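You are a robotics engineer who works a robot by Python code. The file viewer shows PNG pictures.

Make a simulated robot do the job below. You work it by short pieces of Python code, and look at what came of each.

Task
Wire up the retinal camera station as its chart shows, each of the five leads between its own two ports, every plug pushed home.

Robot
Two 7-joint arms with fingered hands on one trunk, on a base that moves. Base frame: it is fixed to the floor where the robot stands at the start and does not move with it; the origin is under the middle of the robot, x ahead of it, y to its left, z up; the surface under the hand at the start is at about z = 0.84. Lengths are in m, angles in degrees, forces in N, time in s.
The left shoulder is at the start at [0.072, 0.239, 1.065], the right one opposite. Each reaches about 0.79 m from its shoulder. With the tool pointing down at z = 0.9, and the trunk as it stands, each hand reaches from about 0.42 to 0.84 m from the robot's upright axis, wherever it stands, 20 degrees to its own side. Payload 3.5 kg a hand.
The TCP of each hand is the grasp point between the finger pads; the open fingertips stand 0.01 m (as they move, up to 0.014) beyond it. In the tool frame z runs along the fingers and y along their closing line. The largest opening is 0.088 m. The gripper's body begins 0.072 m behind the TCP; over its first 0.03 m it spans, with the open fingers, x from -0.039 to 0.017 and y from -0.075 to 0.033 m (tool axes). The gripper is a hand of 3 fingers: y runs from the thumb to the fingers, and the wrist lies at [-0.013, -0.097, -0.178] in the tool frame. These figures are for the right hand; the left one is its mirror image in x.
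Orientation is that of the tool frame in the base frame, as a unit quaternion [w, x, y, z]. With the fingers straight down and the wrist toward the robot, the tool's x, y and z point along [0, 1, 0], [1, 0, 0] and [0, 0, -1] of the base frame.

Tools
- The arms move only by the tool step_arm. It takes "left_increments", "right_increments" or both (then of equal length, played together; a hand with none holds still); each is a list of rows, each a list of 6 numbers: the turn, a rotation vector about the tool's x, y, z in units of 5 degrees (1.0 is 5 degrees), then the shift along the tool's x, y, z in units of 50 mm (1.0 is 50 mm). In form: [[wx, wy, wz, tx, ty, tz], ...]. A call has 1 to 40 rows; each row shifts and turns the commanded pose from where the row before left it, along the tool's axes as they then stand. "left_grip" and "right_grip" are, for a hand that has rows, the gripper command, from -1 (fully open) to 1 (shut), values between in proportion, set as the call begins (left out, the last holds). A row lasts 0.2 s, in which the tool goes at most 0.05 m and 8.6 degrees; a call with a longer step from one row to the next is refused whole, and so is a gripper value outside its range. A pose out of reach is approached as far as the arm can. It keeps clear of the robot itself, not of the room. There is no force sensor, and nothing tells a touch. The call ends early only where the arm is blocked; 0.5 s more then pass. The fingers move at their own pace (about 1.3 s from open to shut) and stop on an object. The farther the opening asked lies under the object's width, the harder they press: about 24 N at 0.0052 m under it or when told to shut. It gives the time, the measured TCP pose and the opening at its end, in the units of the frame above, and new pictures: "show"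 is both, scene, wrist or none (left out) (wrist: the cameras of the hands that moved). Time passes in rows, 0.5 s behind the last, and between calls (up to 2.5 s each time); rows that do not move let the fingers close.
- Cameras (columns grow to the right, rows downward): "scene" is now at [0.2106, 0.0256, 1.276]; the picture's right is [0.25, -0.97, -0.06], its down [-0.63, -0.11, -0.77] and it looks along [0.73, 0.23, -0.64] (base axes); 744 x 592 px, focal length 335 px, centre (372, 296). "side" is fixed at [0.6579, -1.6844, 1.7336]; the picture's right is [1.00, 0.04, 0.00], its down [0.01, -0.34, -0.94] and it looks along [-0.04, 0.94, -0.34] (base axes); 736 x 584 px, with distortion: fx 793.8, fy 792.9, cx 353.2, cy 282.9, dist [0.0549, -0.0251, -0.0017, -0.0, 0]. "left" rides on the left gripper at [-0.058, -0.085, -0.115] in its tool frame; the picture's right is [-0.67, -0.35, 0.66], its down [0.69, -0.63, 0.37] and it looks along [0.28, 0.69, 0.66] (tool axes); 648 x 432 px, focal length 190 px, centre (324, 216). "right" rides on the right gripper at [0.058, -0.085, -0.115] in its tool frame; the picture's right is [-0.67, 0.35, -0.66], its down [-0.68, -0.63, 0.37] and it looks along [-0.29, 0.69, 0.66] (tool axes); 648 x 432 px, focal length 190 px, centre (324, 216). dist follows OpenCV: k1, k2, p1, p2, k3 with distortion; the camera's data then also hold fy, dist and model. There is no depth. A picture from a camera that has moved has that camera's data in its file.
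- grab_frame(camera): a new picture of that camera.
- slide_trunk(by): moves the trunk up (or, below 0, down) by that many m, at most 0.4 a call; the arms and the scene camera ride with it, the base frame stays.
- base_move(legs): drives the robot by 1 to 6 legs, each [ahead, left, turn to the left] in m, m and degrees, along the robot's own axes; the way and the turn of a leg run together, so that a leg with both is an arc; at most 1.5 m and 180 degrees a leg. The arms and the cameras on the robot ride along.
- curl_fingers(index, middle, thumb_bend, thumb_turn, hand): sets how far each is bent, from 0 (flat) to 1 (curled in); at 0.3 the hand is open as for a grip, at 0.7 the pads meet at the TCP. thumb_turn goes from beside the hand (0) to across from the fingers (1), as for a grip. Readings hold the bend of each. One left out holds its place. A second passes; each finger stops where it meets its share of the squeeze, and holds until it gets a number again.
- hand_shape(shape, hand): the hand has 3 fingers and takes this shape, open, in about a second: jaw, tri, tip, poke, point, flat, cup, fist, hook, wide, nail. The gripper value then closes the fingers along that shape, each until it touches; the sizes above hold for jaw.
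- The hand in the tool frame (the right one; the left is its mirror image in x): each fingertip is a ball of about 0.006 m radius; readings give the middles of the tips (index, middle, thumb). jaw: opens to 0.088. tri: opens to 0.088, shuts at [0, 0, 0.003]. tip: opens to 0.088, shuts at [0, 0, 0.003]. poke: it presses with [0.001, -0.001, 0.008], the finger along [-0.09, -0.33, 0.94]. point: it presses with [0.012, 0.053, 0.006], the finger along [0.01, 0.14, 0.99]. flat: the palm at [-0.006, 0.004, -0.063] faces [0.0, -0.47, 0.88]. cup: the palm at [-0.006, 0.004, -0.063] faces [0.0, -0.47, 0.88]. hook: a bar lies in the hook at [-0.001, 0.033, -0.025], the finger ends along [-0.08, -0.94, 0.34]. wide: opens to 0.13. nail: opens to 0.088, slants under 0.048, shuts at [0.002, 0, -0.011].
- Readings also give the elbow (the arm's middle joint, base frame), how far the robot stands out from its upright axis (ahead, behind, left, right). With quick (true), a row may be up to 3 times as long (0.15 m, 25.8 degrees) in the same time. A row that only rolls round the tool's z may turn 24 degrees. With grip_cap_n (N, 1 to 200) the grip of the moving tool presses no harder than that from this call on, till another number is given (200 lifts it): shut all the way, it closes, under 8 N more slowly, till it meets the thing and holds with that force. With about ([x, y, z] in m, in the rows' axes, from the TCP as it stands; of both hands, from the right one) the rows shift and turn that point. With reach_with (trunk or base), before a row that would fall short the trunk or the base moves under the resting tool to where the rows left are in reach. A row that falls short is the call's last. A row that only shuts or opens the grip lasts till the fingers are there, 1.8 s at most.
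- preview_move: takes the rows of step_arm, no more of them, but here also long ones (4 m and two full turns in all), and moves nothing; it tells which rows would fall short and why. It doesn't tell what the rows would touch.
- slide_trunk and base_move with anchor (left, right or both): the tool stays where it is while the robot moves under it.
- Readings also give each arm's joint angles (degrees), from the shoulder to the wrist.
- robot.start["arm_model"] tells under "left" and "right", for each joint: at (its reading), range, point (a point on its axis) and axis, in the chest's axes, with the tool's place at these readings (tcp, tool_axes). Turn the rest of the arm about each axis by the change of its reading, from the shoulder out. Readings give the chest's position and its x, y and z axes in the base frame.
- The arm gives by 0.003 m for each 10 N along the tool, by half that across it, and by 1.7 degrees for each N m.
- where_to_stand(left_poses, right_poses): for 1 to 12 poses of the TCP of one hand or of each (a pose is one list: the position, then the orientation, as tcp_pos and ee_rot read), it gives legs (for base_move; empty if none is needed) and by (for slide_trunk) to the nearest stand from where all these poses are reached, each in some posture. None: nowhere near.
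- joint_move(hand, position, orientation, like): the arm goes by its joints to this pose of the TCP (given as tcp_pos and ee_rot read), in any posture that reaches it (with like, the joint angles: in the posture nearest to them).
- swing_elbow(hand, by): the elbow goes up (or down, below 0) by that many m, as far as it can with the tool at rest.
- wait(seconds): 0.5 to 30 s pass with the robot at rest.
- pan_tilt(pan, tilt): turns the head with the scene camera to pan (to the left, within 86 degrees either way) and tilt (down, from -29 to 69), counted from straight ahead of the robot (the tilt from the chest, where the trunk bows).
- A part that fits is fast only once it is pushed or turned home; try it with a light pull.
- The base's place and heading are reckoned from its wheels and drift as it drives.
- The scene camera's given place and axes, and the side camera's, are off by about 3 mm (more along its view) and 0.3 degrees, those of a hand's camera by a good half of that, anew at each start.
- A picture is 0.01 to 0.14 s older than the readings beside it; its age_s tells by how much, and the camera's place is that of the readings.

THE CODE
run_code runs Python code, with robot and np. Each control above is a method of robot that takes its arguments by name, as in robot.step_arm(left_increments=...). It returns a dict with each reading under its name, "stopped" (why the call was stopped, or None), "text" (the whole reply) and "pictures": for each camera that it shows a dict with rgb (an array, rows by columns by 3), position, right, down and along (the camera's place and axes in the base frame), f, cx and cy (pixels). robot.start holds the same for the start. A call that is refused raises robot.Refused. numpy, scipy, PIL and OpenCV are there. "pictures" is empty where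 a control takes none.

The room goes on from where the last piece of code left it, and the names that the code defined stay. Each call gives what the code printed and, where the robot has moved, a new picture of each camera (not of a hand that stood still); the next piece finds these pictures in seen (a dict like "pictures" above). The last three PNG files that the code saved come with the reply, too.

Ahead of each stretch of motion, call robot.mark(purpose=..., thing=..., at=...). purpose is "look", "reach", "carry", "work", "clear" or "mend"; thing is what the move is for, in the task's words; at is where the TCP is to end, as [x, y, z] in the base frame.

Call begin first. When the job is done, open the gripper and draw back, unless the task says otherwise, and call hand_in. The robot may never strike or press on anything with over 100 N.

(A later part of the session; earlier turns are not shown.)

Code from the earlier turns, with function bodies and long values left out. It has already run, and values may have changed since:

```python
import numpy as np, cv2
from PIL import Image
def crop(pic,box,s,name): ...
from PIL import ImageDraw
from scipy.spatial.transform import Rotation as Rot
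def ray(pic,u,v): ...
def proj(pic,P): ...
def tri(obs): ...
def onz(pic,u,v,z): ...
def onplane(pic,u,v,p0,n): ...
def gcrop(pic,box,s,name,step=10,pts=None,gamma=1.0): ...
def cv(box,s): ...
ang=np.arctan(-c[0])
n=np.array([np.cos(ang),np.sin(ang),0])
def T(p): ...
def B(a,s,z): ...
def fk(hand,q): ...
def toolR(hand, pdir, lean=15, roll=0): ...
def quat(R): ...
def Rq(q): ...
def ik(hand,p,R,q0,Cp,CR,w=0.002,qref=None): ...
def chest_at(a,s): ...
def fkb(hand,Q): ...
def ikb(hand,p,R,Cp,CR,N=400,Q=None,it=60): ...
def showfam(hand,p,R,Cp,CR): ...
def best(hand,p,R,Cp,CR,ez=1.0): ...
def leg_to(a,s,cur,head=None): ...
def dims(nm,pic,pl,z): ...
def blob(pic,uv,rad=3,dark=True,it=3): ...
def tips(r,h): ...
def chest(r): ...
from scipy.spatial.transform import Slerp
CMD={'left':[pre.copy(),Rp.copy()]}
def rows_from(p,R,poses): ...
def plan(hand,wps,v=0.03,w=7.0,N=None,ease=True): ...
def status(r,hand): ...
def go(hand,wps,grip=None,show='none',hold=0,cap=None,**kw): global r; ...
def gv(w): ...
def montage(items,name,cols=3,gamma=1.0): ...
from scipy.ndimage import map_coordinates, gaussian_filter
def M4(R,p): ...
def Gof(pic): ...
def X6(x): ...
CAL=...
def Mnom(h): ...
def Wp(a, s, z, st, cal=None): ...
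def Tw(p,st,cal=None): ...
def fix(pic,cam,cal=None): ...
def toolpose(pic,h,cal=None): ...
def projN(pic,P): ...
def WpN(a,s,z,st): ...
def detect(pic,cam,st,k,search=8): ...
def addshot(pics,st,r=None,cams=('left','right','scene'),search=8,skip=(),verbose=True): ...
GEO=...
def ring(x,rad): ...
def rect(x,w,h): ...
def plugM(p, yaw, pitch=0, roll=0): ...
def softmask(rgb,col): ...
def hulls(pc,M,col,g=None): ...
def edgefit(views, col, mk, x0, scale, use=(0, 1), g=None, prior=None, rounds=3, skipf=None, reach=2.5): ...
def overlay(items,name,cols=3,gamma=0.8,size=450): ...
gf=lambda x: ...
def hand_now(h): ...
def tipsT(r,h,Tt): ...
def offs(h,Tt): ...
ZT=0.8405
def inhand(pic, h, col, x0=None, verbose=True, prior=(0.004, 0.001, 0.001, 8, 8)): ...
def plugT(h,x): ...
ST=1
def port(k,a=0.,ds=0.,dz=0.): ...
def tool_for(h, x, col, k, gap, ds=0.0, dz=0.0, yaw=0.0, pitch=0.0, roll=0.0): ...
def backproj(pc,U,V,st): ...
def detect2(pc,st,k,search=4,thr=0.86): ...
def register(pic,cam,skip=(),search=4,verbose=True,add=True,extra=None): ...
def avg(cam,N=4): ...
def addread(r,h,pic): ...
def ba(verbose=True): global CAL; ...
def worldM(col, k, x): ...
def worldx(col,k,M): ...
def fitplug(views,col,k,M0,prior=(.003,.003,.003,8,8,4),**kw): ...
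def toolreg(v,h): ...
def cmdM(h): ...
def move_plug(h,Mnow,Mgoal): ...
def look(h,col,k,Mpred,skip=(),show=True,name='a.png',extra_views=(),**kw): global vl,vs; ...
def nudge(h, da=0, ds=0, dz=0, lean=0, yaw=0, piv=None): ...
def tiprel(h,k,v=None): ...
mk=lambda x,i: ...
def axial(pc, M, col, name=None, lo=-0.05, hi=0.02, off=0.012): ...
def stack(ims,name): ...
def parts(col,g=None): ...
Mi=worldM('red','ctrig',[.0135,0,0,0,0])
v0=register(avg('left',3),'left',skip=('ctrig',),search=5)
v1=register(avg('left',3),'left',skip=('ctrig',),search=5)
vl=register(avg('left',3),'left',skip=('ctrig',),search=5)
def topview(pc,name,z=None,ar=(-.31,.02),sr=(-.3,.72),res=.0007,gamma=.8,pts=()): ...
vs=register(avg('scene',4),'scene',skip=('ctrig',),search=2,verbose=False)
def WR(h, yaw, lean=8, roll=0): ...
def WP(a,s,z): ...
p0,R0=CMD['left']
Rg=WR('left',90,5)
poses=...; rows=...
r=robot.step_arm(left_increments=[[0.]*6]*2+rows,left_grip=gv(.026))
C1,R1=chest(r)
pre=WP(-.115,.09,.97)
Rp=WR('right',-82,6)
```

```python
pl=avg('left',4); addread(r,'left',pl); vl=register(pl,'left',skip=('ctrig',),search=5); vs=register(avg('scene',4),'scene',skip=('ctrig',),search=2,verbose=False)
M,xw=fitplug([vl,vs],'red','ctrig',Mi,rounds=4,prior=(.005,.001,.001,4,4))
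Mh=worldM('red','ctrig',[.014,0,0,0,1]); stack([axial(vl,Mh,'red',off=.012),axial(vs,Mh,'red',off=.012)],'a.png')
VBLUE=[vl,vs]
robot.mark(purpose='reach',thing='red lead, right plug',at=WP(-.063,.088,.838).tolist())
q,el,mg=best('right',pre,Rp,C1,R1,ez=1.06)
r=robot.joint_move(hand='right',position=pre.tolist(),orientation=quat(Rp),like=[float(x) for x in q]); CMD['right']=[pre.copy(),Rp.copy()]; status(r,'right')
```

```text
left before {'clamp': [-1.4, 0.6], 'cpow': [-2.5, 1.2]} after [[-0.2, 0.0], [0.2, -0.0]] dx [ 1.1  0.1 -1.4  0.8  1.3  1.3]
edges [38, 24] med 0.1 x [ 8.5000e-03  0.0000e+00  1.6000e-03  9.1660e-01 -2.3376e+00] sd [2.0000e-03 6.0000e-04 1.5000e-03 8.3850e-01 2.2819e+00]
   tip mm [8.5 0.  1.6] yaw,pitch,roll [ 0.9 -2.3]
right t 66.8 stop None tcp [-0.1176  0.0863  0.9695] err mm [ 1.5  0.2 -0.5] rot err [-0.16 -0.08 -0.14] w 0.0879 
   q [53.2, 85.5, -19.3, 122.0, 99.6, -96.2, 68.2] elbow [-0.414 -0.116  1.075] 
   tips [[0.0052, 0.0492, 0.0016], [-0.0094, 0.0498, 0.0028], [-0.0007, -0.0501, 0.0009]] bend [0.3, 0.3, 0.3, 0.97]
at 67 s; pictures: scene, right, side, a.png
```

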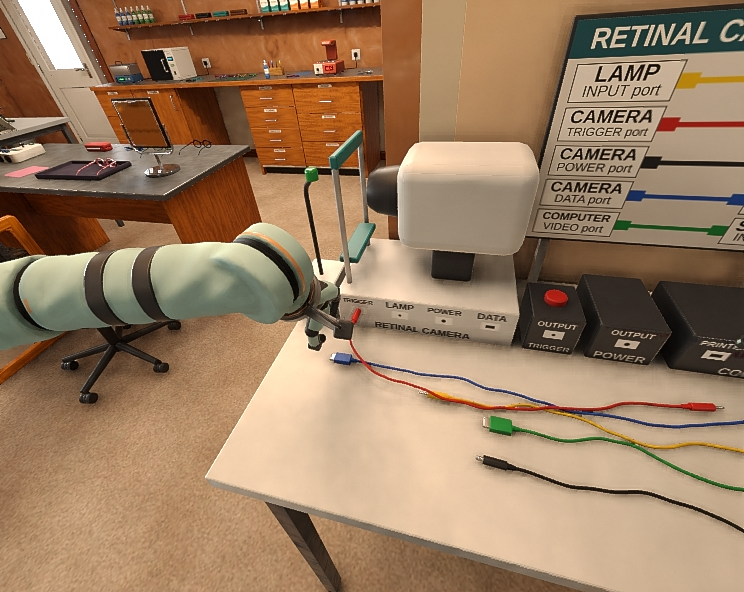

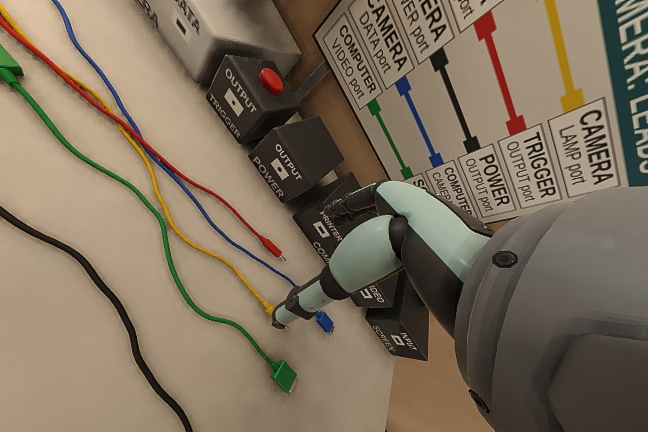

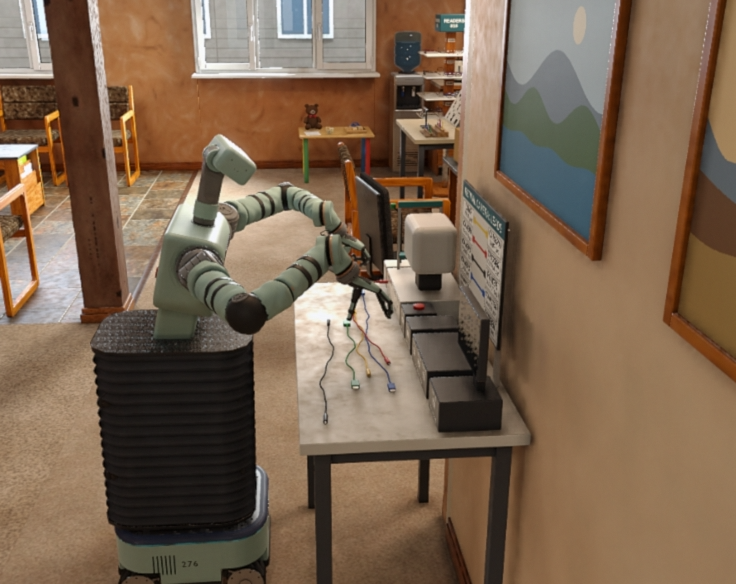

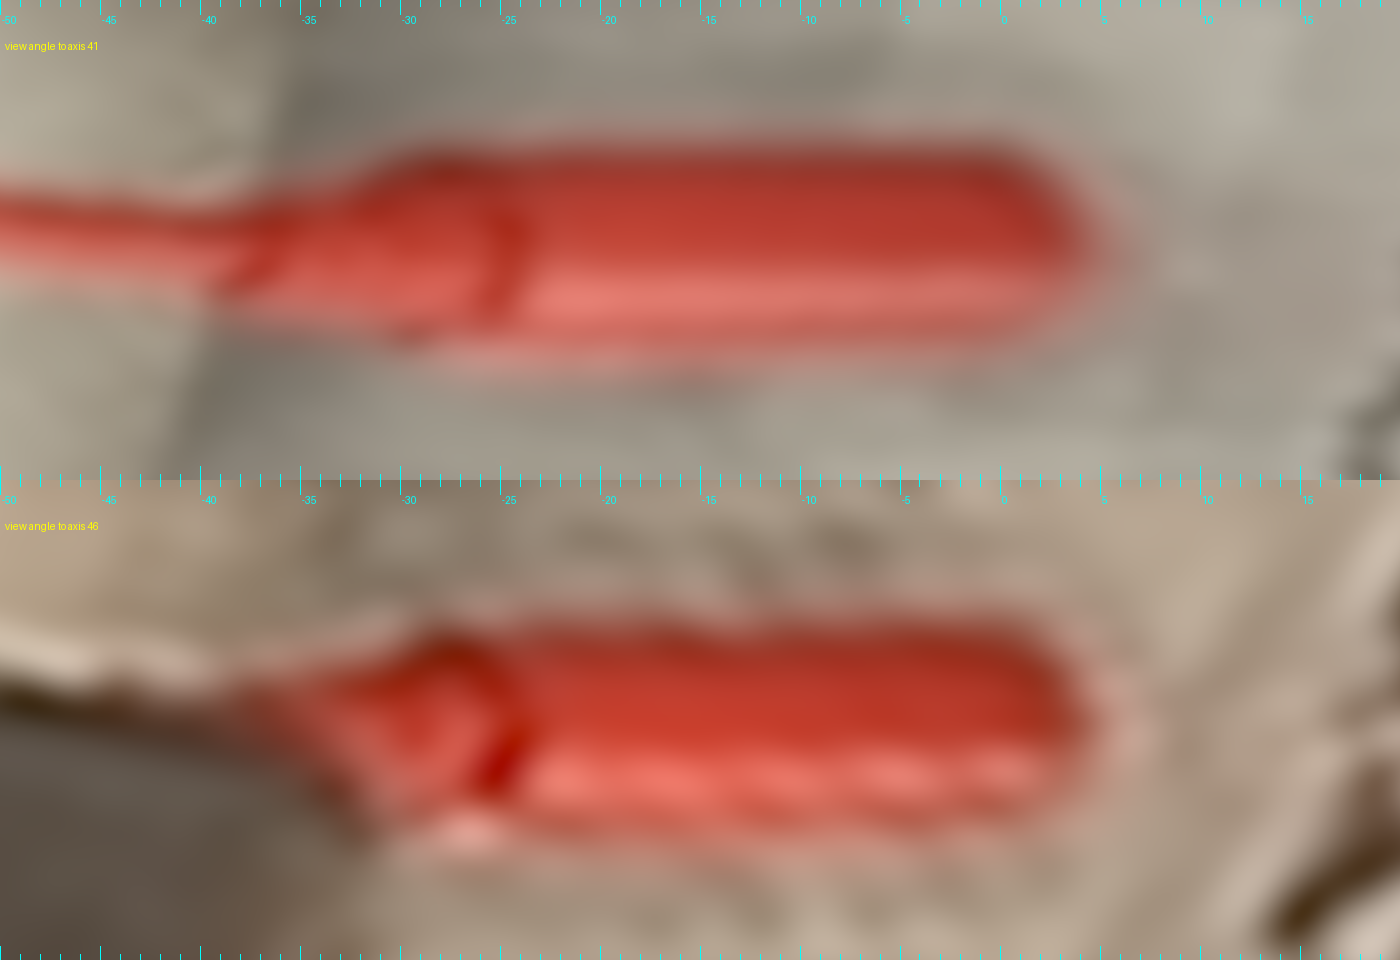

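```python
pr=avg('right',4); ps=avg('scene',4); addread(r,'right',pr)
vr=register(pr,'right',search=6); vs=register(ps,'scene',skip=('ctrig','lamp'),search=2)
ba()
vr=register(pr,'right',search=4,add=False); vs=register(ps,'scene',skip=('ctrig','lamp'),search=2,add=False,verbose=False)
def tableM(col,x): 
    g=GEO[col]; return plugM(WP(x[0],x[1],x[3] if len(x)>3 else ZT+g.get('h',g['w'])/2),x[2]+np.degrees(CAL['st'][ST][2]))
x=edgefit([vr,vs],'red',lambda x,i:tableM('red',x),[-.0605,.065,-82,.8455],[.001,.001,1,.001],rounds=4)
xr=edgefit([vr,vs],'red',lambda x,i:tableM('red',x),x[:3],[.001,.001,1],rounds=3); Mp=tableM('red',xr)
overlay([(vr,Mp,'red',30),(vs,Mp,'red',30)],'a.png',size=600)
topview(vr,'b.png',sr=(-.15,.45),res=.0005,ar=(-.25,.02))
```

```text
right before {'cdata': [-0.2, -1.7], 'trig': [-0.2, -1.0], 'pow': [-0.1, -0.4], 'print': [0.1, 0.5], 'screen': [0.2, 1.6]} after [[-0.1, -0.0], [0.0, 0.1], [0.1, 0.1], [-0.0, -0.1], [0.0, -0.1]] dx [-0.1  0.1  2.2  1.8 -0.5 -3.4]
scene before {'clamp': [-0.0, 0.1], 'cpow': [-0.0, 0.1], 'cdata': [0.1, 0.1], 'trig': [-0.0, 0.0], 'pow': [0.0, -0.1], 'print': [0.1, 0.1]} after [[0.0, -0.0], [0.0, -0.0], [-0.1, -0.0], [0.0, -0.0], [0.0, 0.1], [-0.0, -0.1]] dx [ 0.1 -0.   0.1  0.2 -0.1  0.2]
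rms ports 0.45 tips [[-1.1, -0.1], [-0.0, -0.7], [0.2, -0.8], [1.9, -0.0], [0.8, -0.5], [-0.5, -0.0]] reads [1.24 1.4  0.93 0.54 0.88 0.68]
E left [ 2.7 -1.4  1.9 -0.7  0.4  1.6] +- [0.4 0.4 0.5 1.1 0.6 1. ]
E right [ 2.1  0.3 -0.8 -1.6 -2.9 -2.9] +- [0.8 0.7 0.8 2.  2.2 1.4]
E scene [ 0.5  1.1  2.5  0.9 -1.  -0.7] +- [0.8 1.9 0.8 3.2 1.3 1.3]
dM {'left': [-0.3, -0.1, 0.1, -0.6, -0.1, -0.0], 'right': [-0.1, -0.6, -0.0, 0.7, 0.1, 0.2]} z 0.8813 0.0005
{'lamp': 0.6688, 'ctrig': 0.5847, 'clamp': 0.5106, 'cpow': 0.4365, 'cdata': 0.3623, 'trig': 0.2682, 'pow': 0.168, 'print': 0.0577, 'ccam': -0.0125, 'video': -0.0826, 'screen': -0.2133} {0: [-0.003, 0.0, 0.0029], 1: [-0.005, -0.0034, 0.0025]}
right before {'cdata': [0.3, -0.5], 'trig': [0.2, -0.3], 'pow': [0.2, -0.2], 'print': [0.2, 0.1], 'screen': [0.1, 0.4]} after [[-0.0, 0.0], [-0.0, -0.0], [-0.0, 0.1], [0.0, -0.0], [0.0, -0.0]] dx [-0.3  0.   0.5  0.3 -0.2 -1.3]
edges [51, 55] med 0.12 x [-6.24000e-02  7.04000e-02 -8.07438e+01  8.44300e-01] sd [0.0005 0.0005 0.3038 0.0007]
edges [51, 55] med 0.13 x [-6.32000e-02  7.12000e-02 -8.07391e+01] sd [1.000e-04 4.000e-04 3.204e-01]
at 67 s; pictures: a.png, b.png
```

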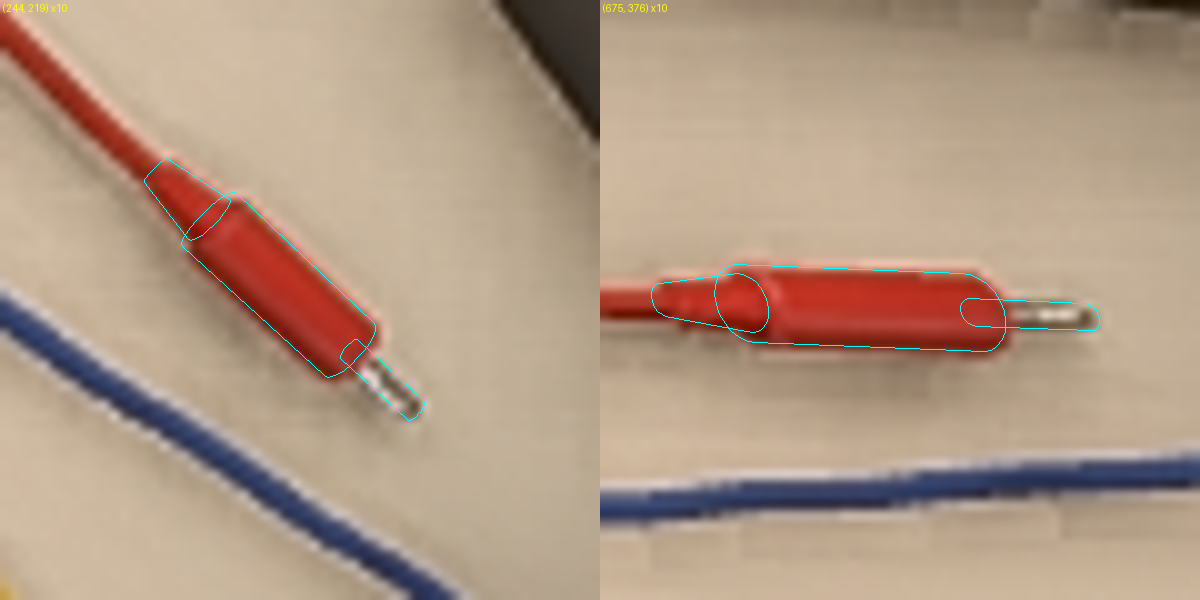

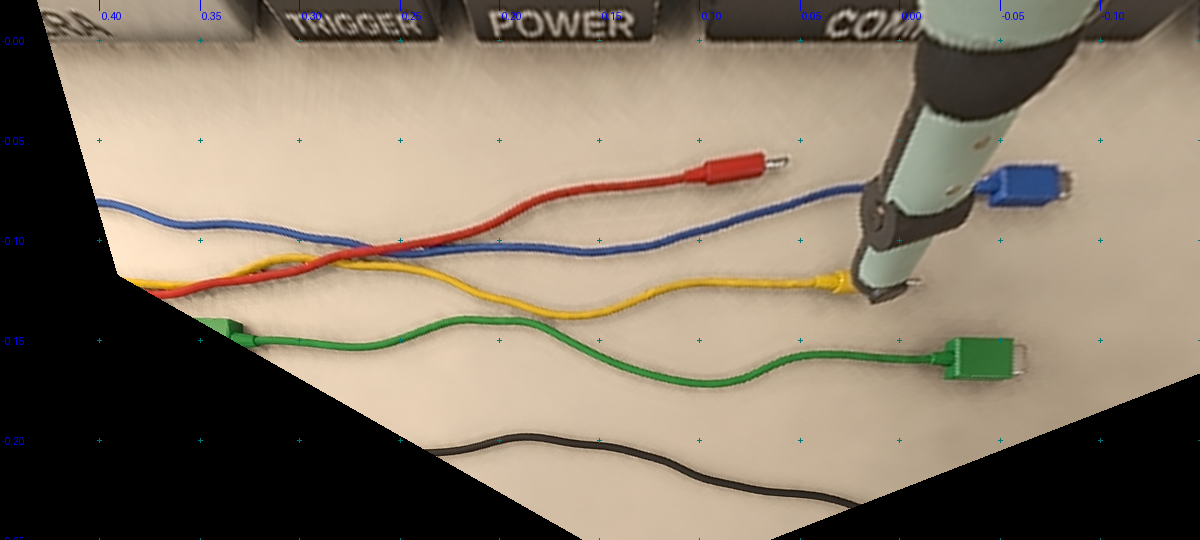

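```python
def pinchT(h): return np.array([-.002 if h=='left' else .002,-.0005,-.011])
def grasp_pose(h,M,back,lean,dz=0.,da=0.,roll=0.):
    e=M[:3,0]*[1,1,0]; Rg=toolR(h,e,lean,roll); gp=M[:3,3]-back*e/np.linalg.norm(e)+da*n; gp[2]=ZT+.006+dz
    return gp-Rg@pinchT(h),Rg
def hovercheck(h,col,Mp,search=4,skip=()):
    global vl
    p_=avg(h,3); addread(r,h,p_); vl=register(p_,h,search=search,skip=skip); Tt=toolreg(vl,h)
    tp=tipsT(r,h,Tt); loc=np.array([np.linalg.inv(Mp)@np.r_[x,1] for x in tp])[:,:3]
    print('tips in plug frame mm',np.round(loc[[0,2]]*1e3,1).tolist(),'reg-cmd',np.round((T(Tt[:3,3])-T(CMD[h][0]))*1e3,1))
    overlay([(vl,Mp,col,45,tp)],'a.png',size=720,gamma=.6); return Tt
robot.mark(purpose='reach',thing='red lead, right plug',at=grasp_pose('right',Mp,.021,4)[0].tolist())
r=robot.hand_shape(shape='nail',hand='right')
p,R=grasp_pose('right',Mp,.021,4,dz=.02)
go('right',[(p+[0,0,.03]-.008*n,R),(p,R)],grip=gv(.020),N=8,hold=2)
Tt=hovercheck('right','red',Mp)
```

```text
right t 70.0 stop None tcp [-0.0681  0.0852  0.8573] err mm [ 2.1 -0.5  1.6] rot err [ 0.08  0.08 -0.18] w 0.0206 
   q [45.4, 71.3, -24.7, 111.1, 79.9, -84.2, 57.1] elbow [-0.398 -0.096  0.995] 
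   tips [[0.0028, 0.0148, -0.0112], [-0.0067, -0.0025, -0.0404], [0.0018, -0.0166, -0.0124]] bend [0.71, 0.93, 0.5, 1.0]
right before {'trig': [0.6, 1.3], 'pow': [0.6, 0.9]} after [[0.0, -0.0], [-0.1, -0.0]] dx [-0.4 -0.6 -0.1  0.5 -0.4  0.3]
tips in plug frame mm [[-21.5, 16.6, 21.6], [-20.5, -14.8, 23.0]] reg-cmd [ 1.3 -0.1  0.5]
at 70 s; pictures: scene, right, side, a.png
```

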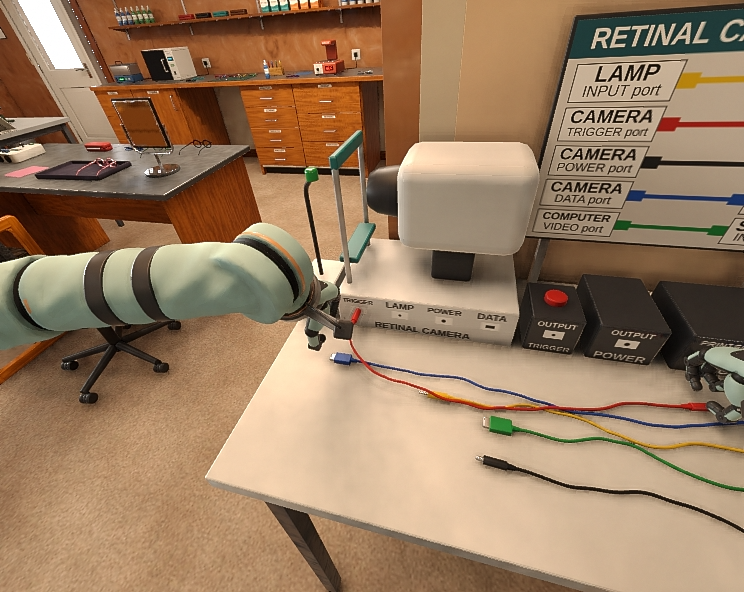

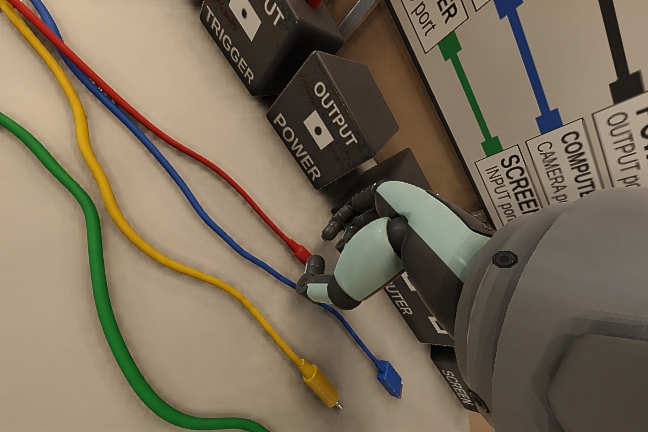

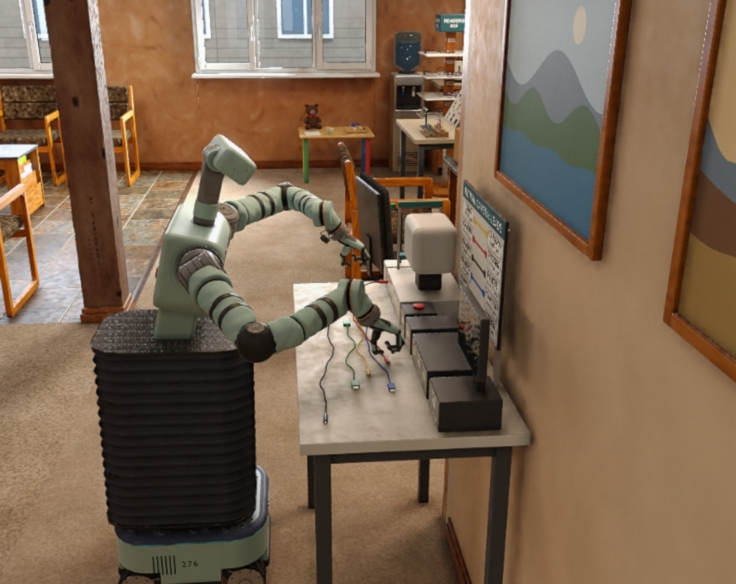

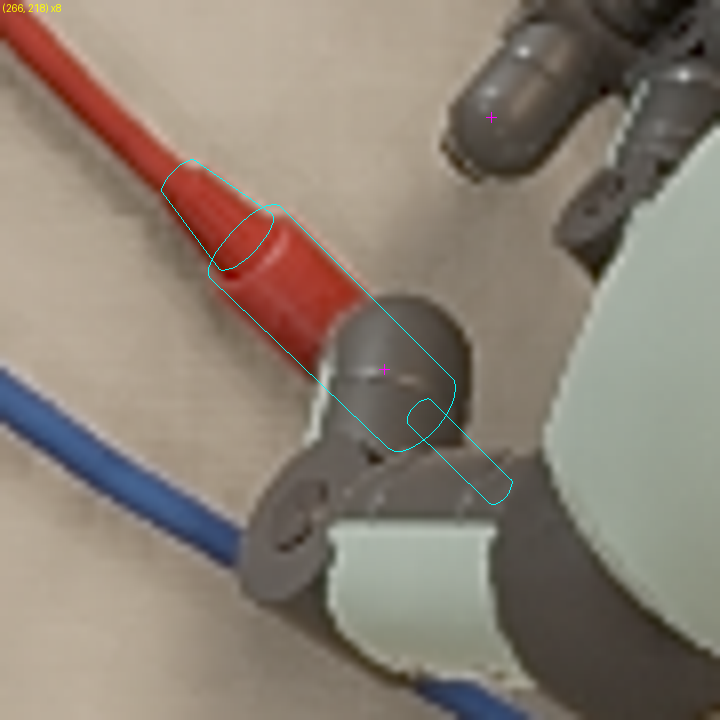

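```python
def pickup(h,Mp,back,lean,corr=np.zeros(3),lift=.024,da=0.,roll=0.,cap=5):
    p,R=grasp_pose(h,Mp,back,lean,da=da,roll=roll)
    go(h,[(p+corr,R)],N=3)
    go(h,None,grip=1,cap=cap,hold=1)
    if lift: go(h,[(CMD[h][0]+[0,0,lift],None)],N=int(round(lift/.008)),ease=False)
def showhand(h,col,x0,name='a.png'):
    global vl
    p_=avg(h,3); x,Tt=inhand(p_,h,col,x0,prior=(.004,.001,.002,8,8,5)[:len(x0)])
    overlay([(fix(p_,h),Tt@plugT(h,x),col,40,tipsT(r,h,Tt))],name,size=720,gamma=.6); return x
pickup('right',Mp,.021,4,corr=np.array([0,0,-.0008])-.0005*n)
xh=showhand('right','red',[.021,-.001,-.007,0,-3])
```

```text
right t 71.1 stop None tcp [-0.0684  0.085   0.8359] err mm [ 2.3 -0.7  1. ] rot err [ 0.08  0.08 -0.18] w 0.0208 
   q [43.0, 69.4, -24.3, 110.6, 76.6, -82.6, 56.1] elbow [-0.401 -0.095  0.98 ] 
   tips [[0.0017, 0.0162, -0.0115], [-0.0067, -0.0025, -0.0404], [0.0011, -0.0171, -0.012]] bend [0.71, 0.93, 0.5, 1.0]
right t 72.6 stop None tcp [-0.0685  0.0846  0.8357] err mm [ 2.3 -1.1  0.8] rot err [ 0.08  0.08 -0.18] w 0.0068 
   q [42.9, 69.4, -24.3, 110.6, 76.6, -82.6, 56.1] elbow [-0.401 -0.095  0.98 ] 
   tips [[0.0028, 0.0065, -0.0113], [-0.0067, -0.0033, -0.044], [0.0018, -0.0119, -0.0124]] bend [0.75, 0.96, 0.5, 1.0]
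right t 73.7 stop None tcp [-0.0689  0.084   0.8575] err mm [ 1.9 -1.7 -1.4] rot err [ 0.08  0.08 -0.18] w 0.0065 
   q [45.0, 71.5, -23.6, 111.4, 80.4, -84.8, 57.0] elbow [-0.397 -0.098  0.99 ] 
   tips [[0.0028, 0.0065, -0.0113], [-0.0072, -0.0014, -0.0467], [0.0018, -0.0119, -0.0124]] bend [0.75, 0.99, 0.5, 1.0]
edges [53] med 0.09 x [ 1.95000e-02 -4.60000e-03 -1.43000e-02 -1.25412e+01  1.33781e+01] sd [4.0000e-04 1.1000e-03 1.4000e-03 5.9736e+00 6.9338e+00]
at 74 s; pictures: scene, right, side, a.png
```

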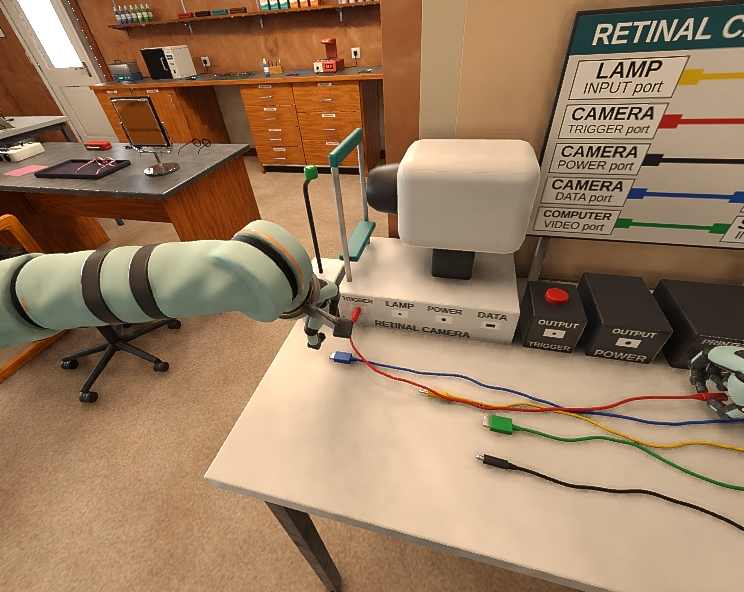

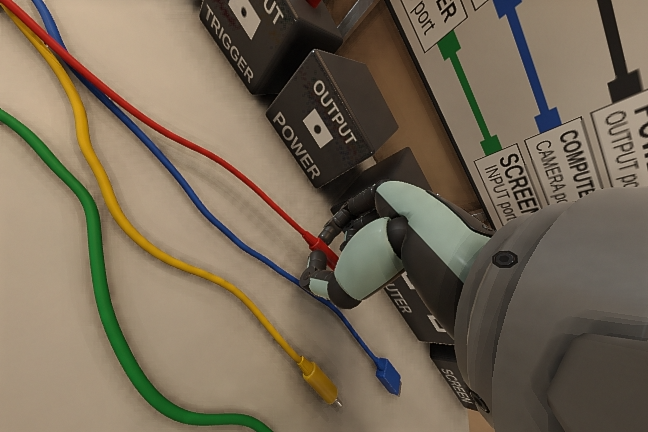

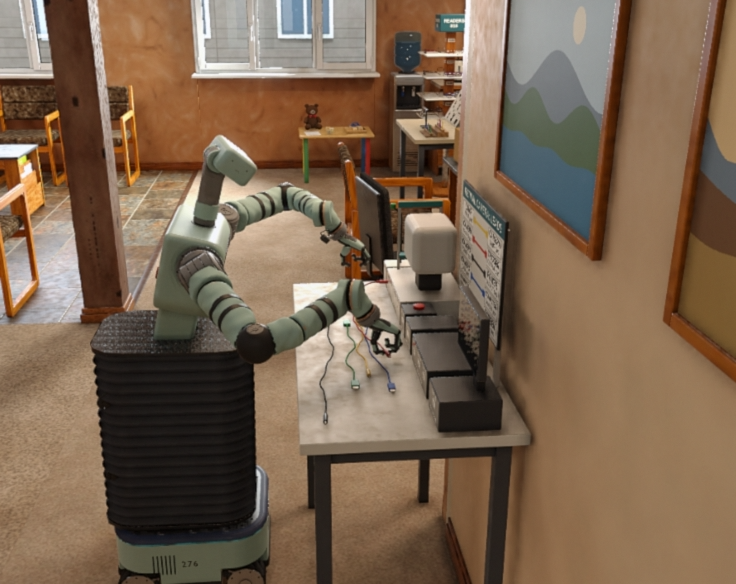

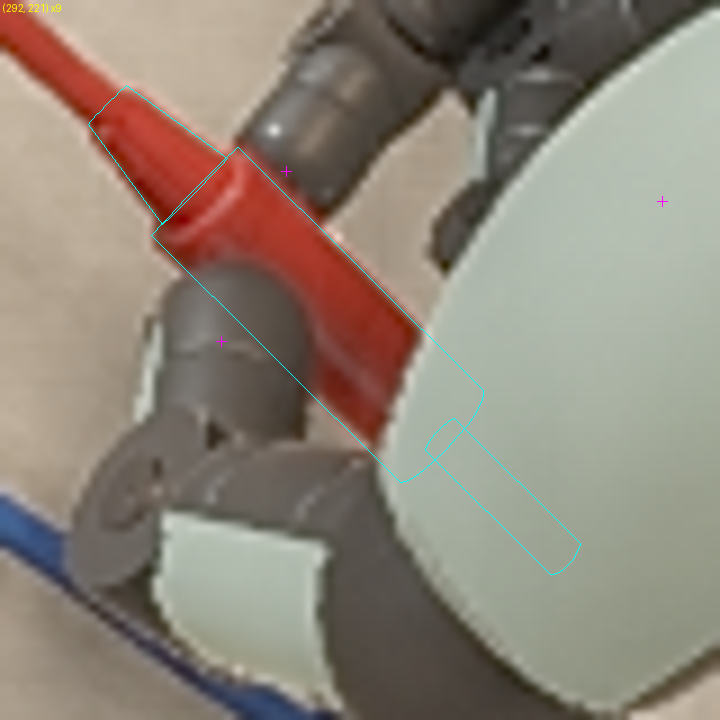

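```python
robot.mark(purpose='carry',thing='red lead, right plug to TRIGGER OUTPUT port',at=WP(-.06,.268,.875).tolist())
print(Tw(CMD['right'][0],ST))
a0,s0,z0=Tw(CMD['right'][0],ST)
go('right',[(WP(-.057,s0-.030,.868),WR('right',-90,4))],N=5)
vs=register(avg('scene',3),'scene',skip=('ctrig','lamp'),search=2,verbose=False); topview(vs,'b.png',sr=(0,.7),res=.0005,ar=(-.25,.02))
xh=showhand('right','red',[.021,-.002,-.011,0,-3])
```

```text
[-0.06615843  0.08926832  0.85886631]
right t 75.1 stop None tcp [-0.0609  0.0545  0.8686] err mm [ 0.7 -1.2  0.6] rot err [0.08 0.27 0.02] w 0.0065 
   q [46.3, 73.2, -23.7, 108.7, 80.1, -87.7, 64.3] elbow [-0.397 -0.102  0.999] 
   tips [[0.0028, 0.0065, -0.0113], [-0.0072, -0.0014, -0.0467], [0.0018, -0.0119, -0.0124]] bend [0.75, 0.99, 0.5, 1.0]
edges [60] med 0.1 x [ 0.0188 -0.0063 -0.0165 -0.3471 -1.2875] sd [5.0000e-04 8.0000e-04 1.0000e-03 3.9576e+00 5.0400e+00]
at 75 s; pictures: scene, right, side, b.png, a.png
```

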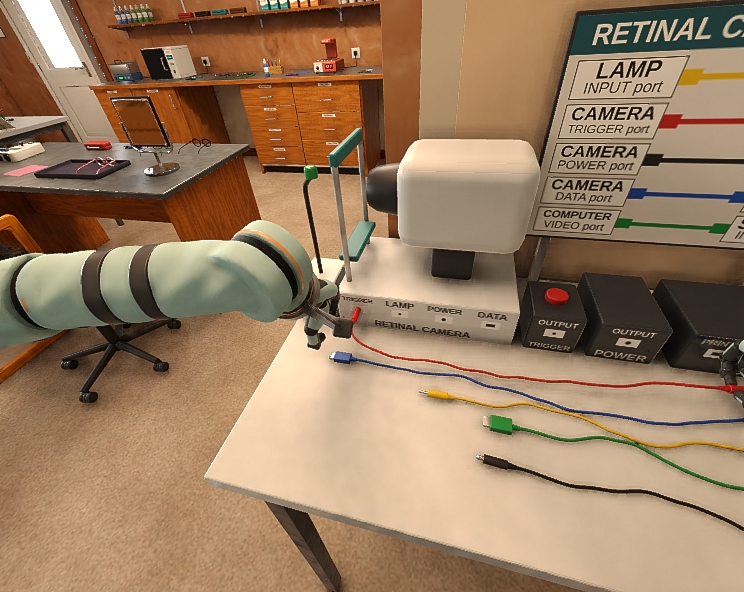

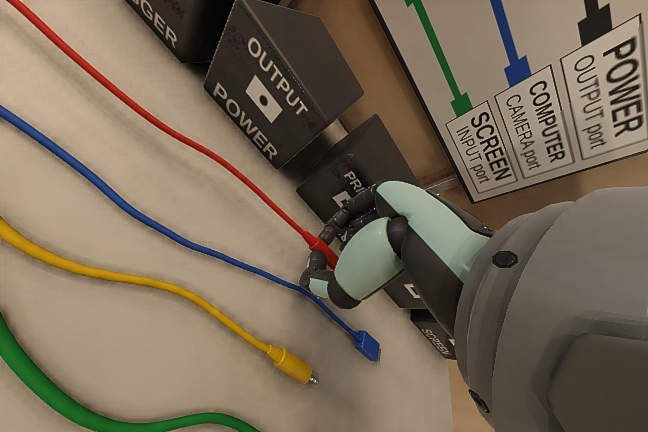

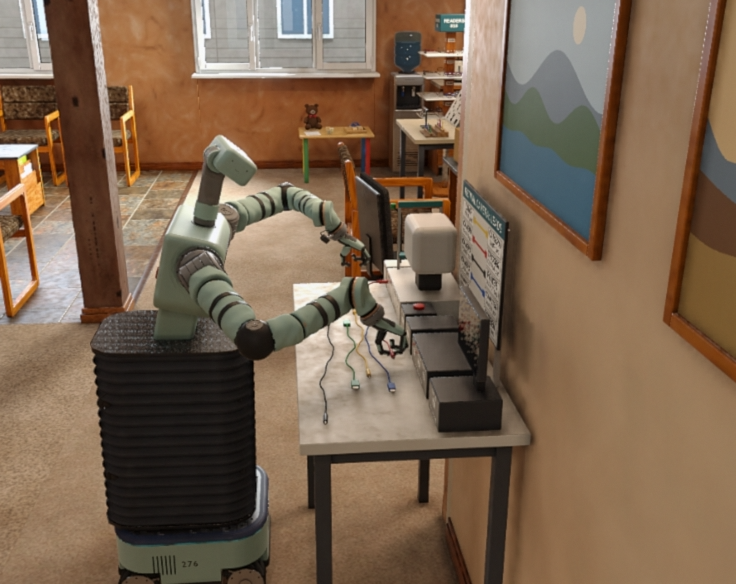

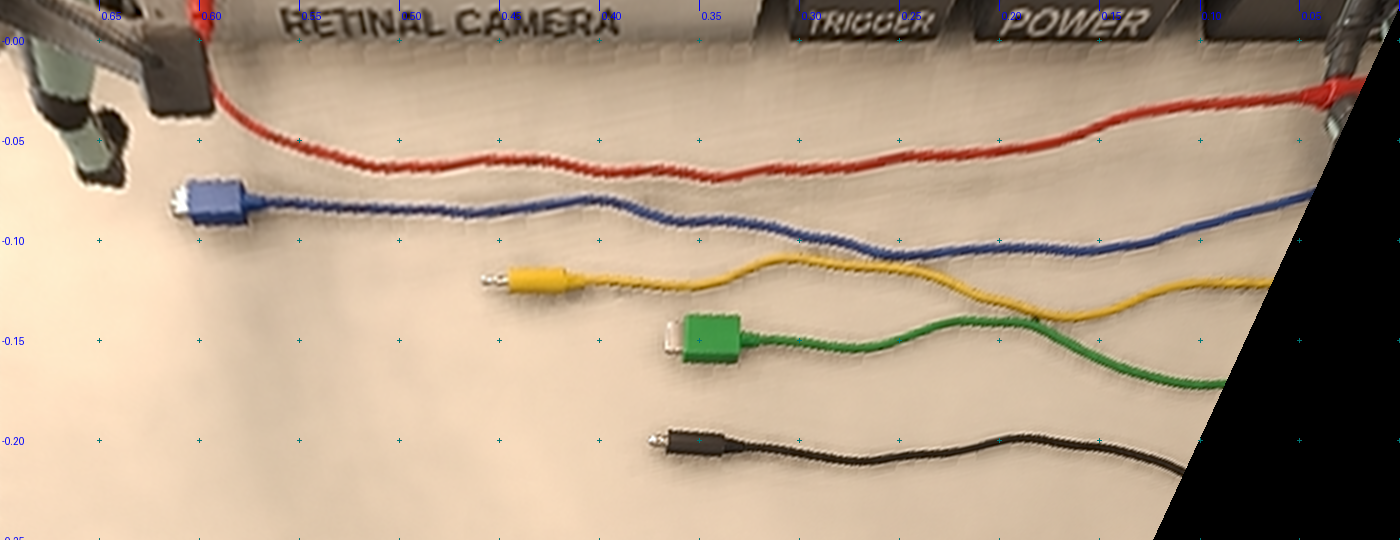

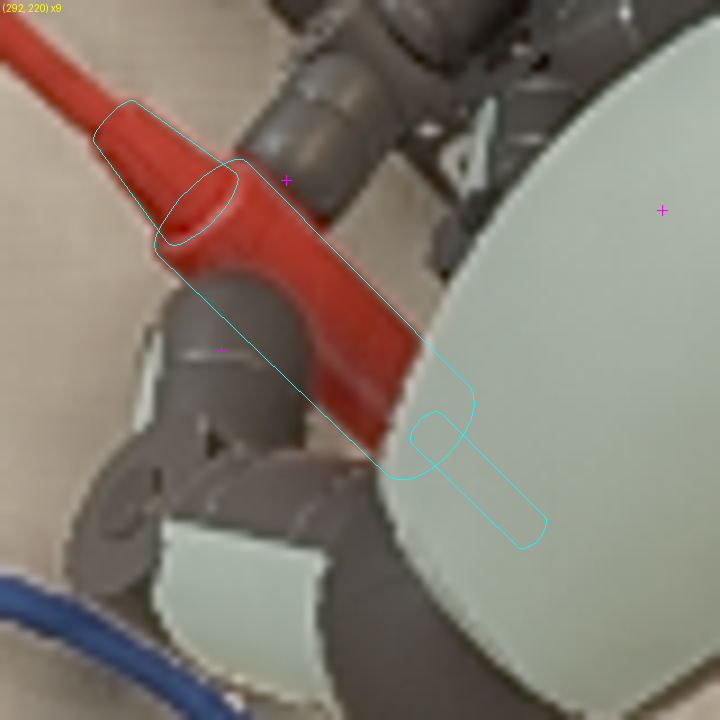

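```python
robot.mark(purpose='carry',thing='red lead, right plug (laid clear of the other plugs)',at=WP(-.059,.059,.836).tolist())
a0,s0,z0=Tw(CMD['right'][0],ST)
go('right',[(WP(-.059,s0,.8362),None)],N=4)
robot.mark(purpose='clear',thing='red lead, right plug',at=WP(-.09,.04,.95).tolist())
rows,poses=plan('right',[(WP(-.06,s0,.87),None),(WP(-.10,s0,.95),None)],v=.03)
r=robot.step_arm(right_increments=[[0.]*6]*3+rows,right_grip=gv(.026)); CMD['right']=list(poses[-1]); status(r,'right')
vs=register(avg('scene',3),'scene',skip=('ctrig','lamp'),search=2,verbose=False); topview(vs,'b.png',sr=(0,.7),res=.0005,ar=(-.25,.02))
print(r['text'])
```

```text
right t 76.6 stop None tcp [-0.0603  0.0558  0.8367] err mm [3.2 0.  0.5] rot err [0.08 0.27 0.02] w 0.0065 
   q [43.0, 71.0, -24.7, 108.3, 74.8, -84.1, 63.6] elbow [-0.403 -0.098  0.984] 
   tips [[0.0028, 0.0065, -0.0113], [-0.0072, -0.0014, -0.0467], [0.0018, -0.0119, -0.0124]] bend [0.75, 0.99, 0.5, 1.0]
right t 79.7 stop None tcp [-0.1042  0.0553  0.9494] err mm [ 0.3 -0.4 -0.6] rot err [0.08 0.27 0.02] w 0.0265 
   q [48.7, 85.7, -17.6, 117.9, 96.0, -94.2, 70.8] elbow [-0.424 -0.12   1.06 ] 
   tips [[0.0008, 0.0187, -0.0109], [-0.0068, -0.004, -0.0399], [0.0014, -0.0186, -0.0121]] bend [0.7, 0.93, 0.5, 1.0]
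clock: 79.7
left_tcp_pos: [0.5565, 0.672, 0.9256]
left_ee_rot: [-0.033, 0.66, 0.75, 0.03]
left_grip_width: 0.0257
left_shape: nail
left_bend: [0.69, 0.93, 0.5, 1.0]
left_fingertips: [[-0.0018, 0.0187, -0.0099], [0.0079, -0.0039, -0.0412], [-0.0014, -0.0201, -0.0114]]
left_joint angles: [87.4, 72.8, -61.7, 125.6, 91.1, -102.1, 104.1]
left_elbow: [0.3109, 0.9051, 1.0958]
right_tcp_pos: [0.6319, 0.1372, 0.9494]
right_ee_rot: [0.024, 0.659, 0.751, -0.022]
right_grip_width: 0.0265
right_shape: nail
right_bend: [0.7, 0.93, 0.5, 1.0]
right_fingertips: [[0.0008, 0.0187, -0.0109], [-0.0068, -0.004, -0.0399], [0.0014, -0.0186, -0.0121]]
right_joint angles: [48.7, 85.7, -17.6, 117.9, 96.0, -94.2, 70.8]
right_elbow: [0.337, -0.0777, 1.0602]
right joints allow a turn about the tool's z of: [60.0, -100.0]
trunk travel left (down, up): [-0.15, 0.305]
robot x, y, heading: [0.0621, 0.4114, 7.4]
stands out: [0.581, 0.234, 0.518, 0.59]
chest position: [0.1106, 0.4172, 1.0668]
chest axes: [[0.9609, 0.1265, -0.2463], [-0.1305, 0.9915, 0.0004], [0.2443, 0.0317, 0.9692]]
head pan, tilt: [14.7, 26.2]
at 80 s; pictures: scene, right, side, b.png
```

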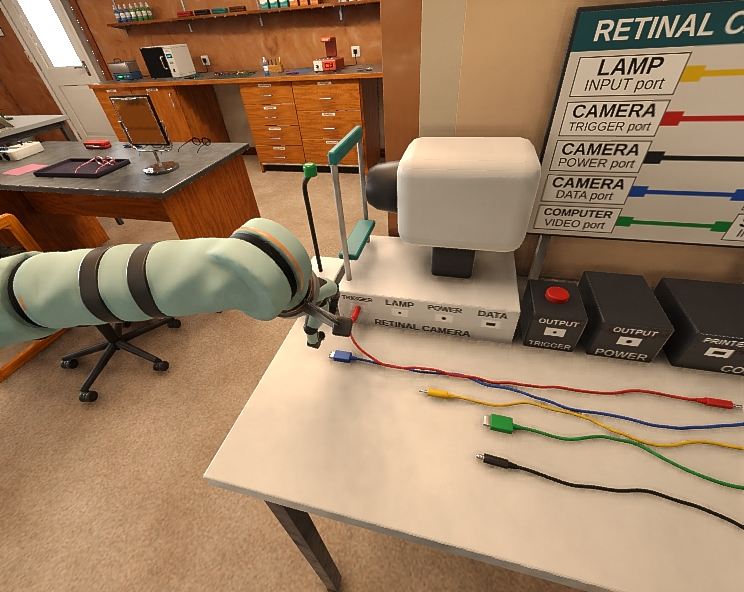

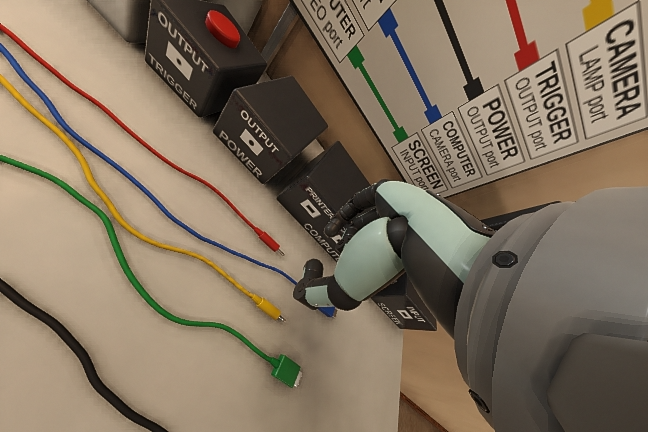

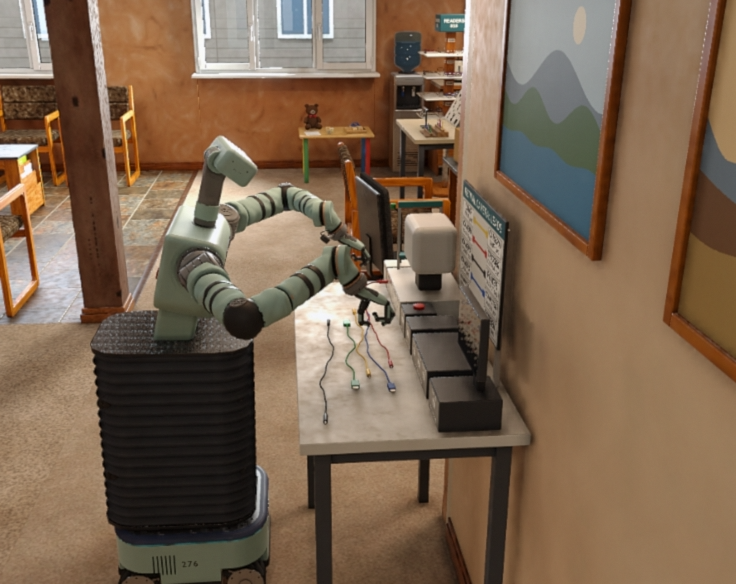

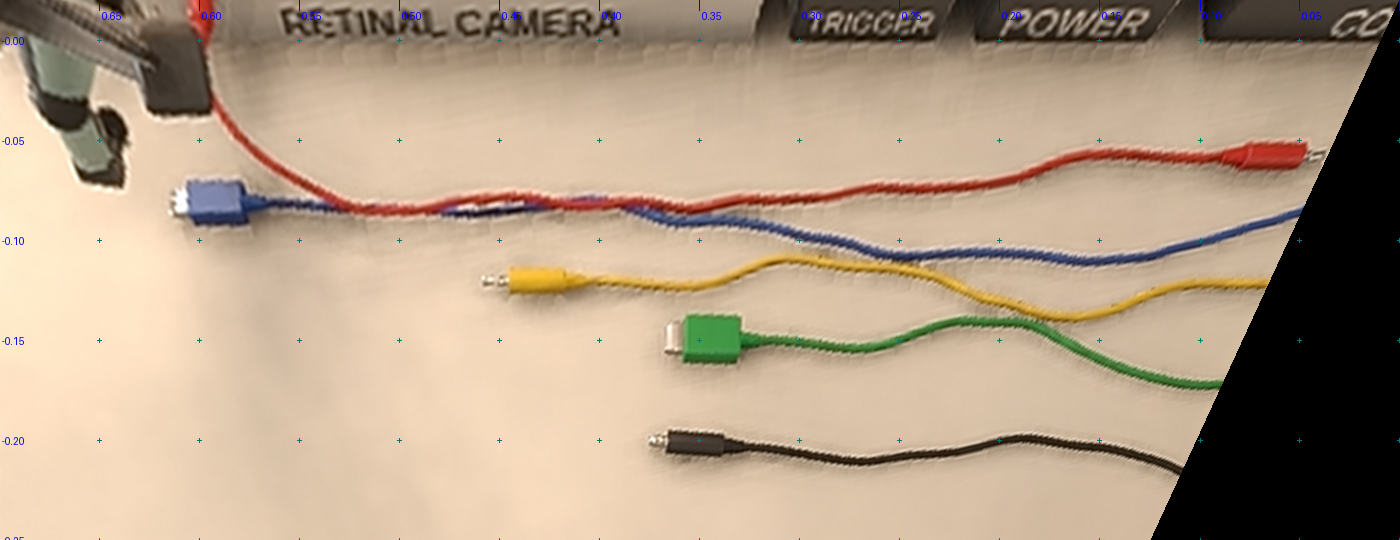

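```python
def rebase(r):
    for h in ('left','right'):
        pass
def drive(a,s,thing,at):
    global r,ST
    cur=r['robot x, y, heading']; tgt=T(WP(a,s,0)); leg=leg_to(tgt[0],tgt[1],cur,head=np.radians(cur[2]))
    robot.mark(purpose='reach',thing=thing,at=[float(x) for x in at])
    r=robot.base_move(legs=[leg]); new=r['robot x, y, heading']
    A=M4(Rot.from_euler('z',new[2],degrees=True).as_matrix(),[new[0],new[1],0])@np.linalg.inv(M4(Rot.from_euler('z',cur[2],degrees=True).as_matrix(),[cur[0],cur[1],0]))
    for h in CMD: Tn=A@cmdM(h); CMD[h]=[Tn[:3,3],Tn[:3,:3]]; status(r,h)
    CAL['st'][ST+1]=CAL['st'][ST].copy(); ST+=1; print(leg,new,r['stopped'])
drive(-.63,-.04,'blue lead, right plug',WP(-.075,-.058,.838))
```

```text
left t 82.7 stop None tcp [-0.1097  0.1552  0.9257] err mm [-0.4 -6.9  0.7] rot err [-0.05  0.2   0.52] w 0.0257 
   q [87.4, 72.8, -61.7, 125.6, 91.1, -102.1, 104.1] elbow [-0.324  0.419  1.093] 
   tips [[-0.0018, 0.0187, -0.0099], [0.0079, -0.0039, -0.0412], [-0.0014, -0.0201, -0.0114]] bend [0.69, 0.93, 0.5, 1.0]
right t 82.7 stop None tcp [-0.1051 -0.3834  0.9497] err mm [-3.3 -5.  -0.3] rot err [0.09 0.27 0.21] w 0.0265 
   q [48.8, 85.6, -17.7, 117.8, 96.0, -94.3, 70.8] elbow [-0.426 -0.556  1.062] 
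   tips [[0.0008, 0.0187, -0.0109], [-0.0068, -0.004, -0.0399], [0.0014, -0.0186, -0.0121]] bend [0.7, 0.93, 0.5, 1.0]
[-0.00039742943985127815, -0.44502409421304884, 0.0] [0.1198, -0.0197, 7.5] None
at 83 s; pictures: scene, right, left, side
```

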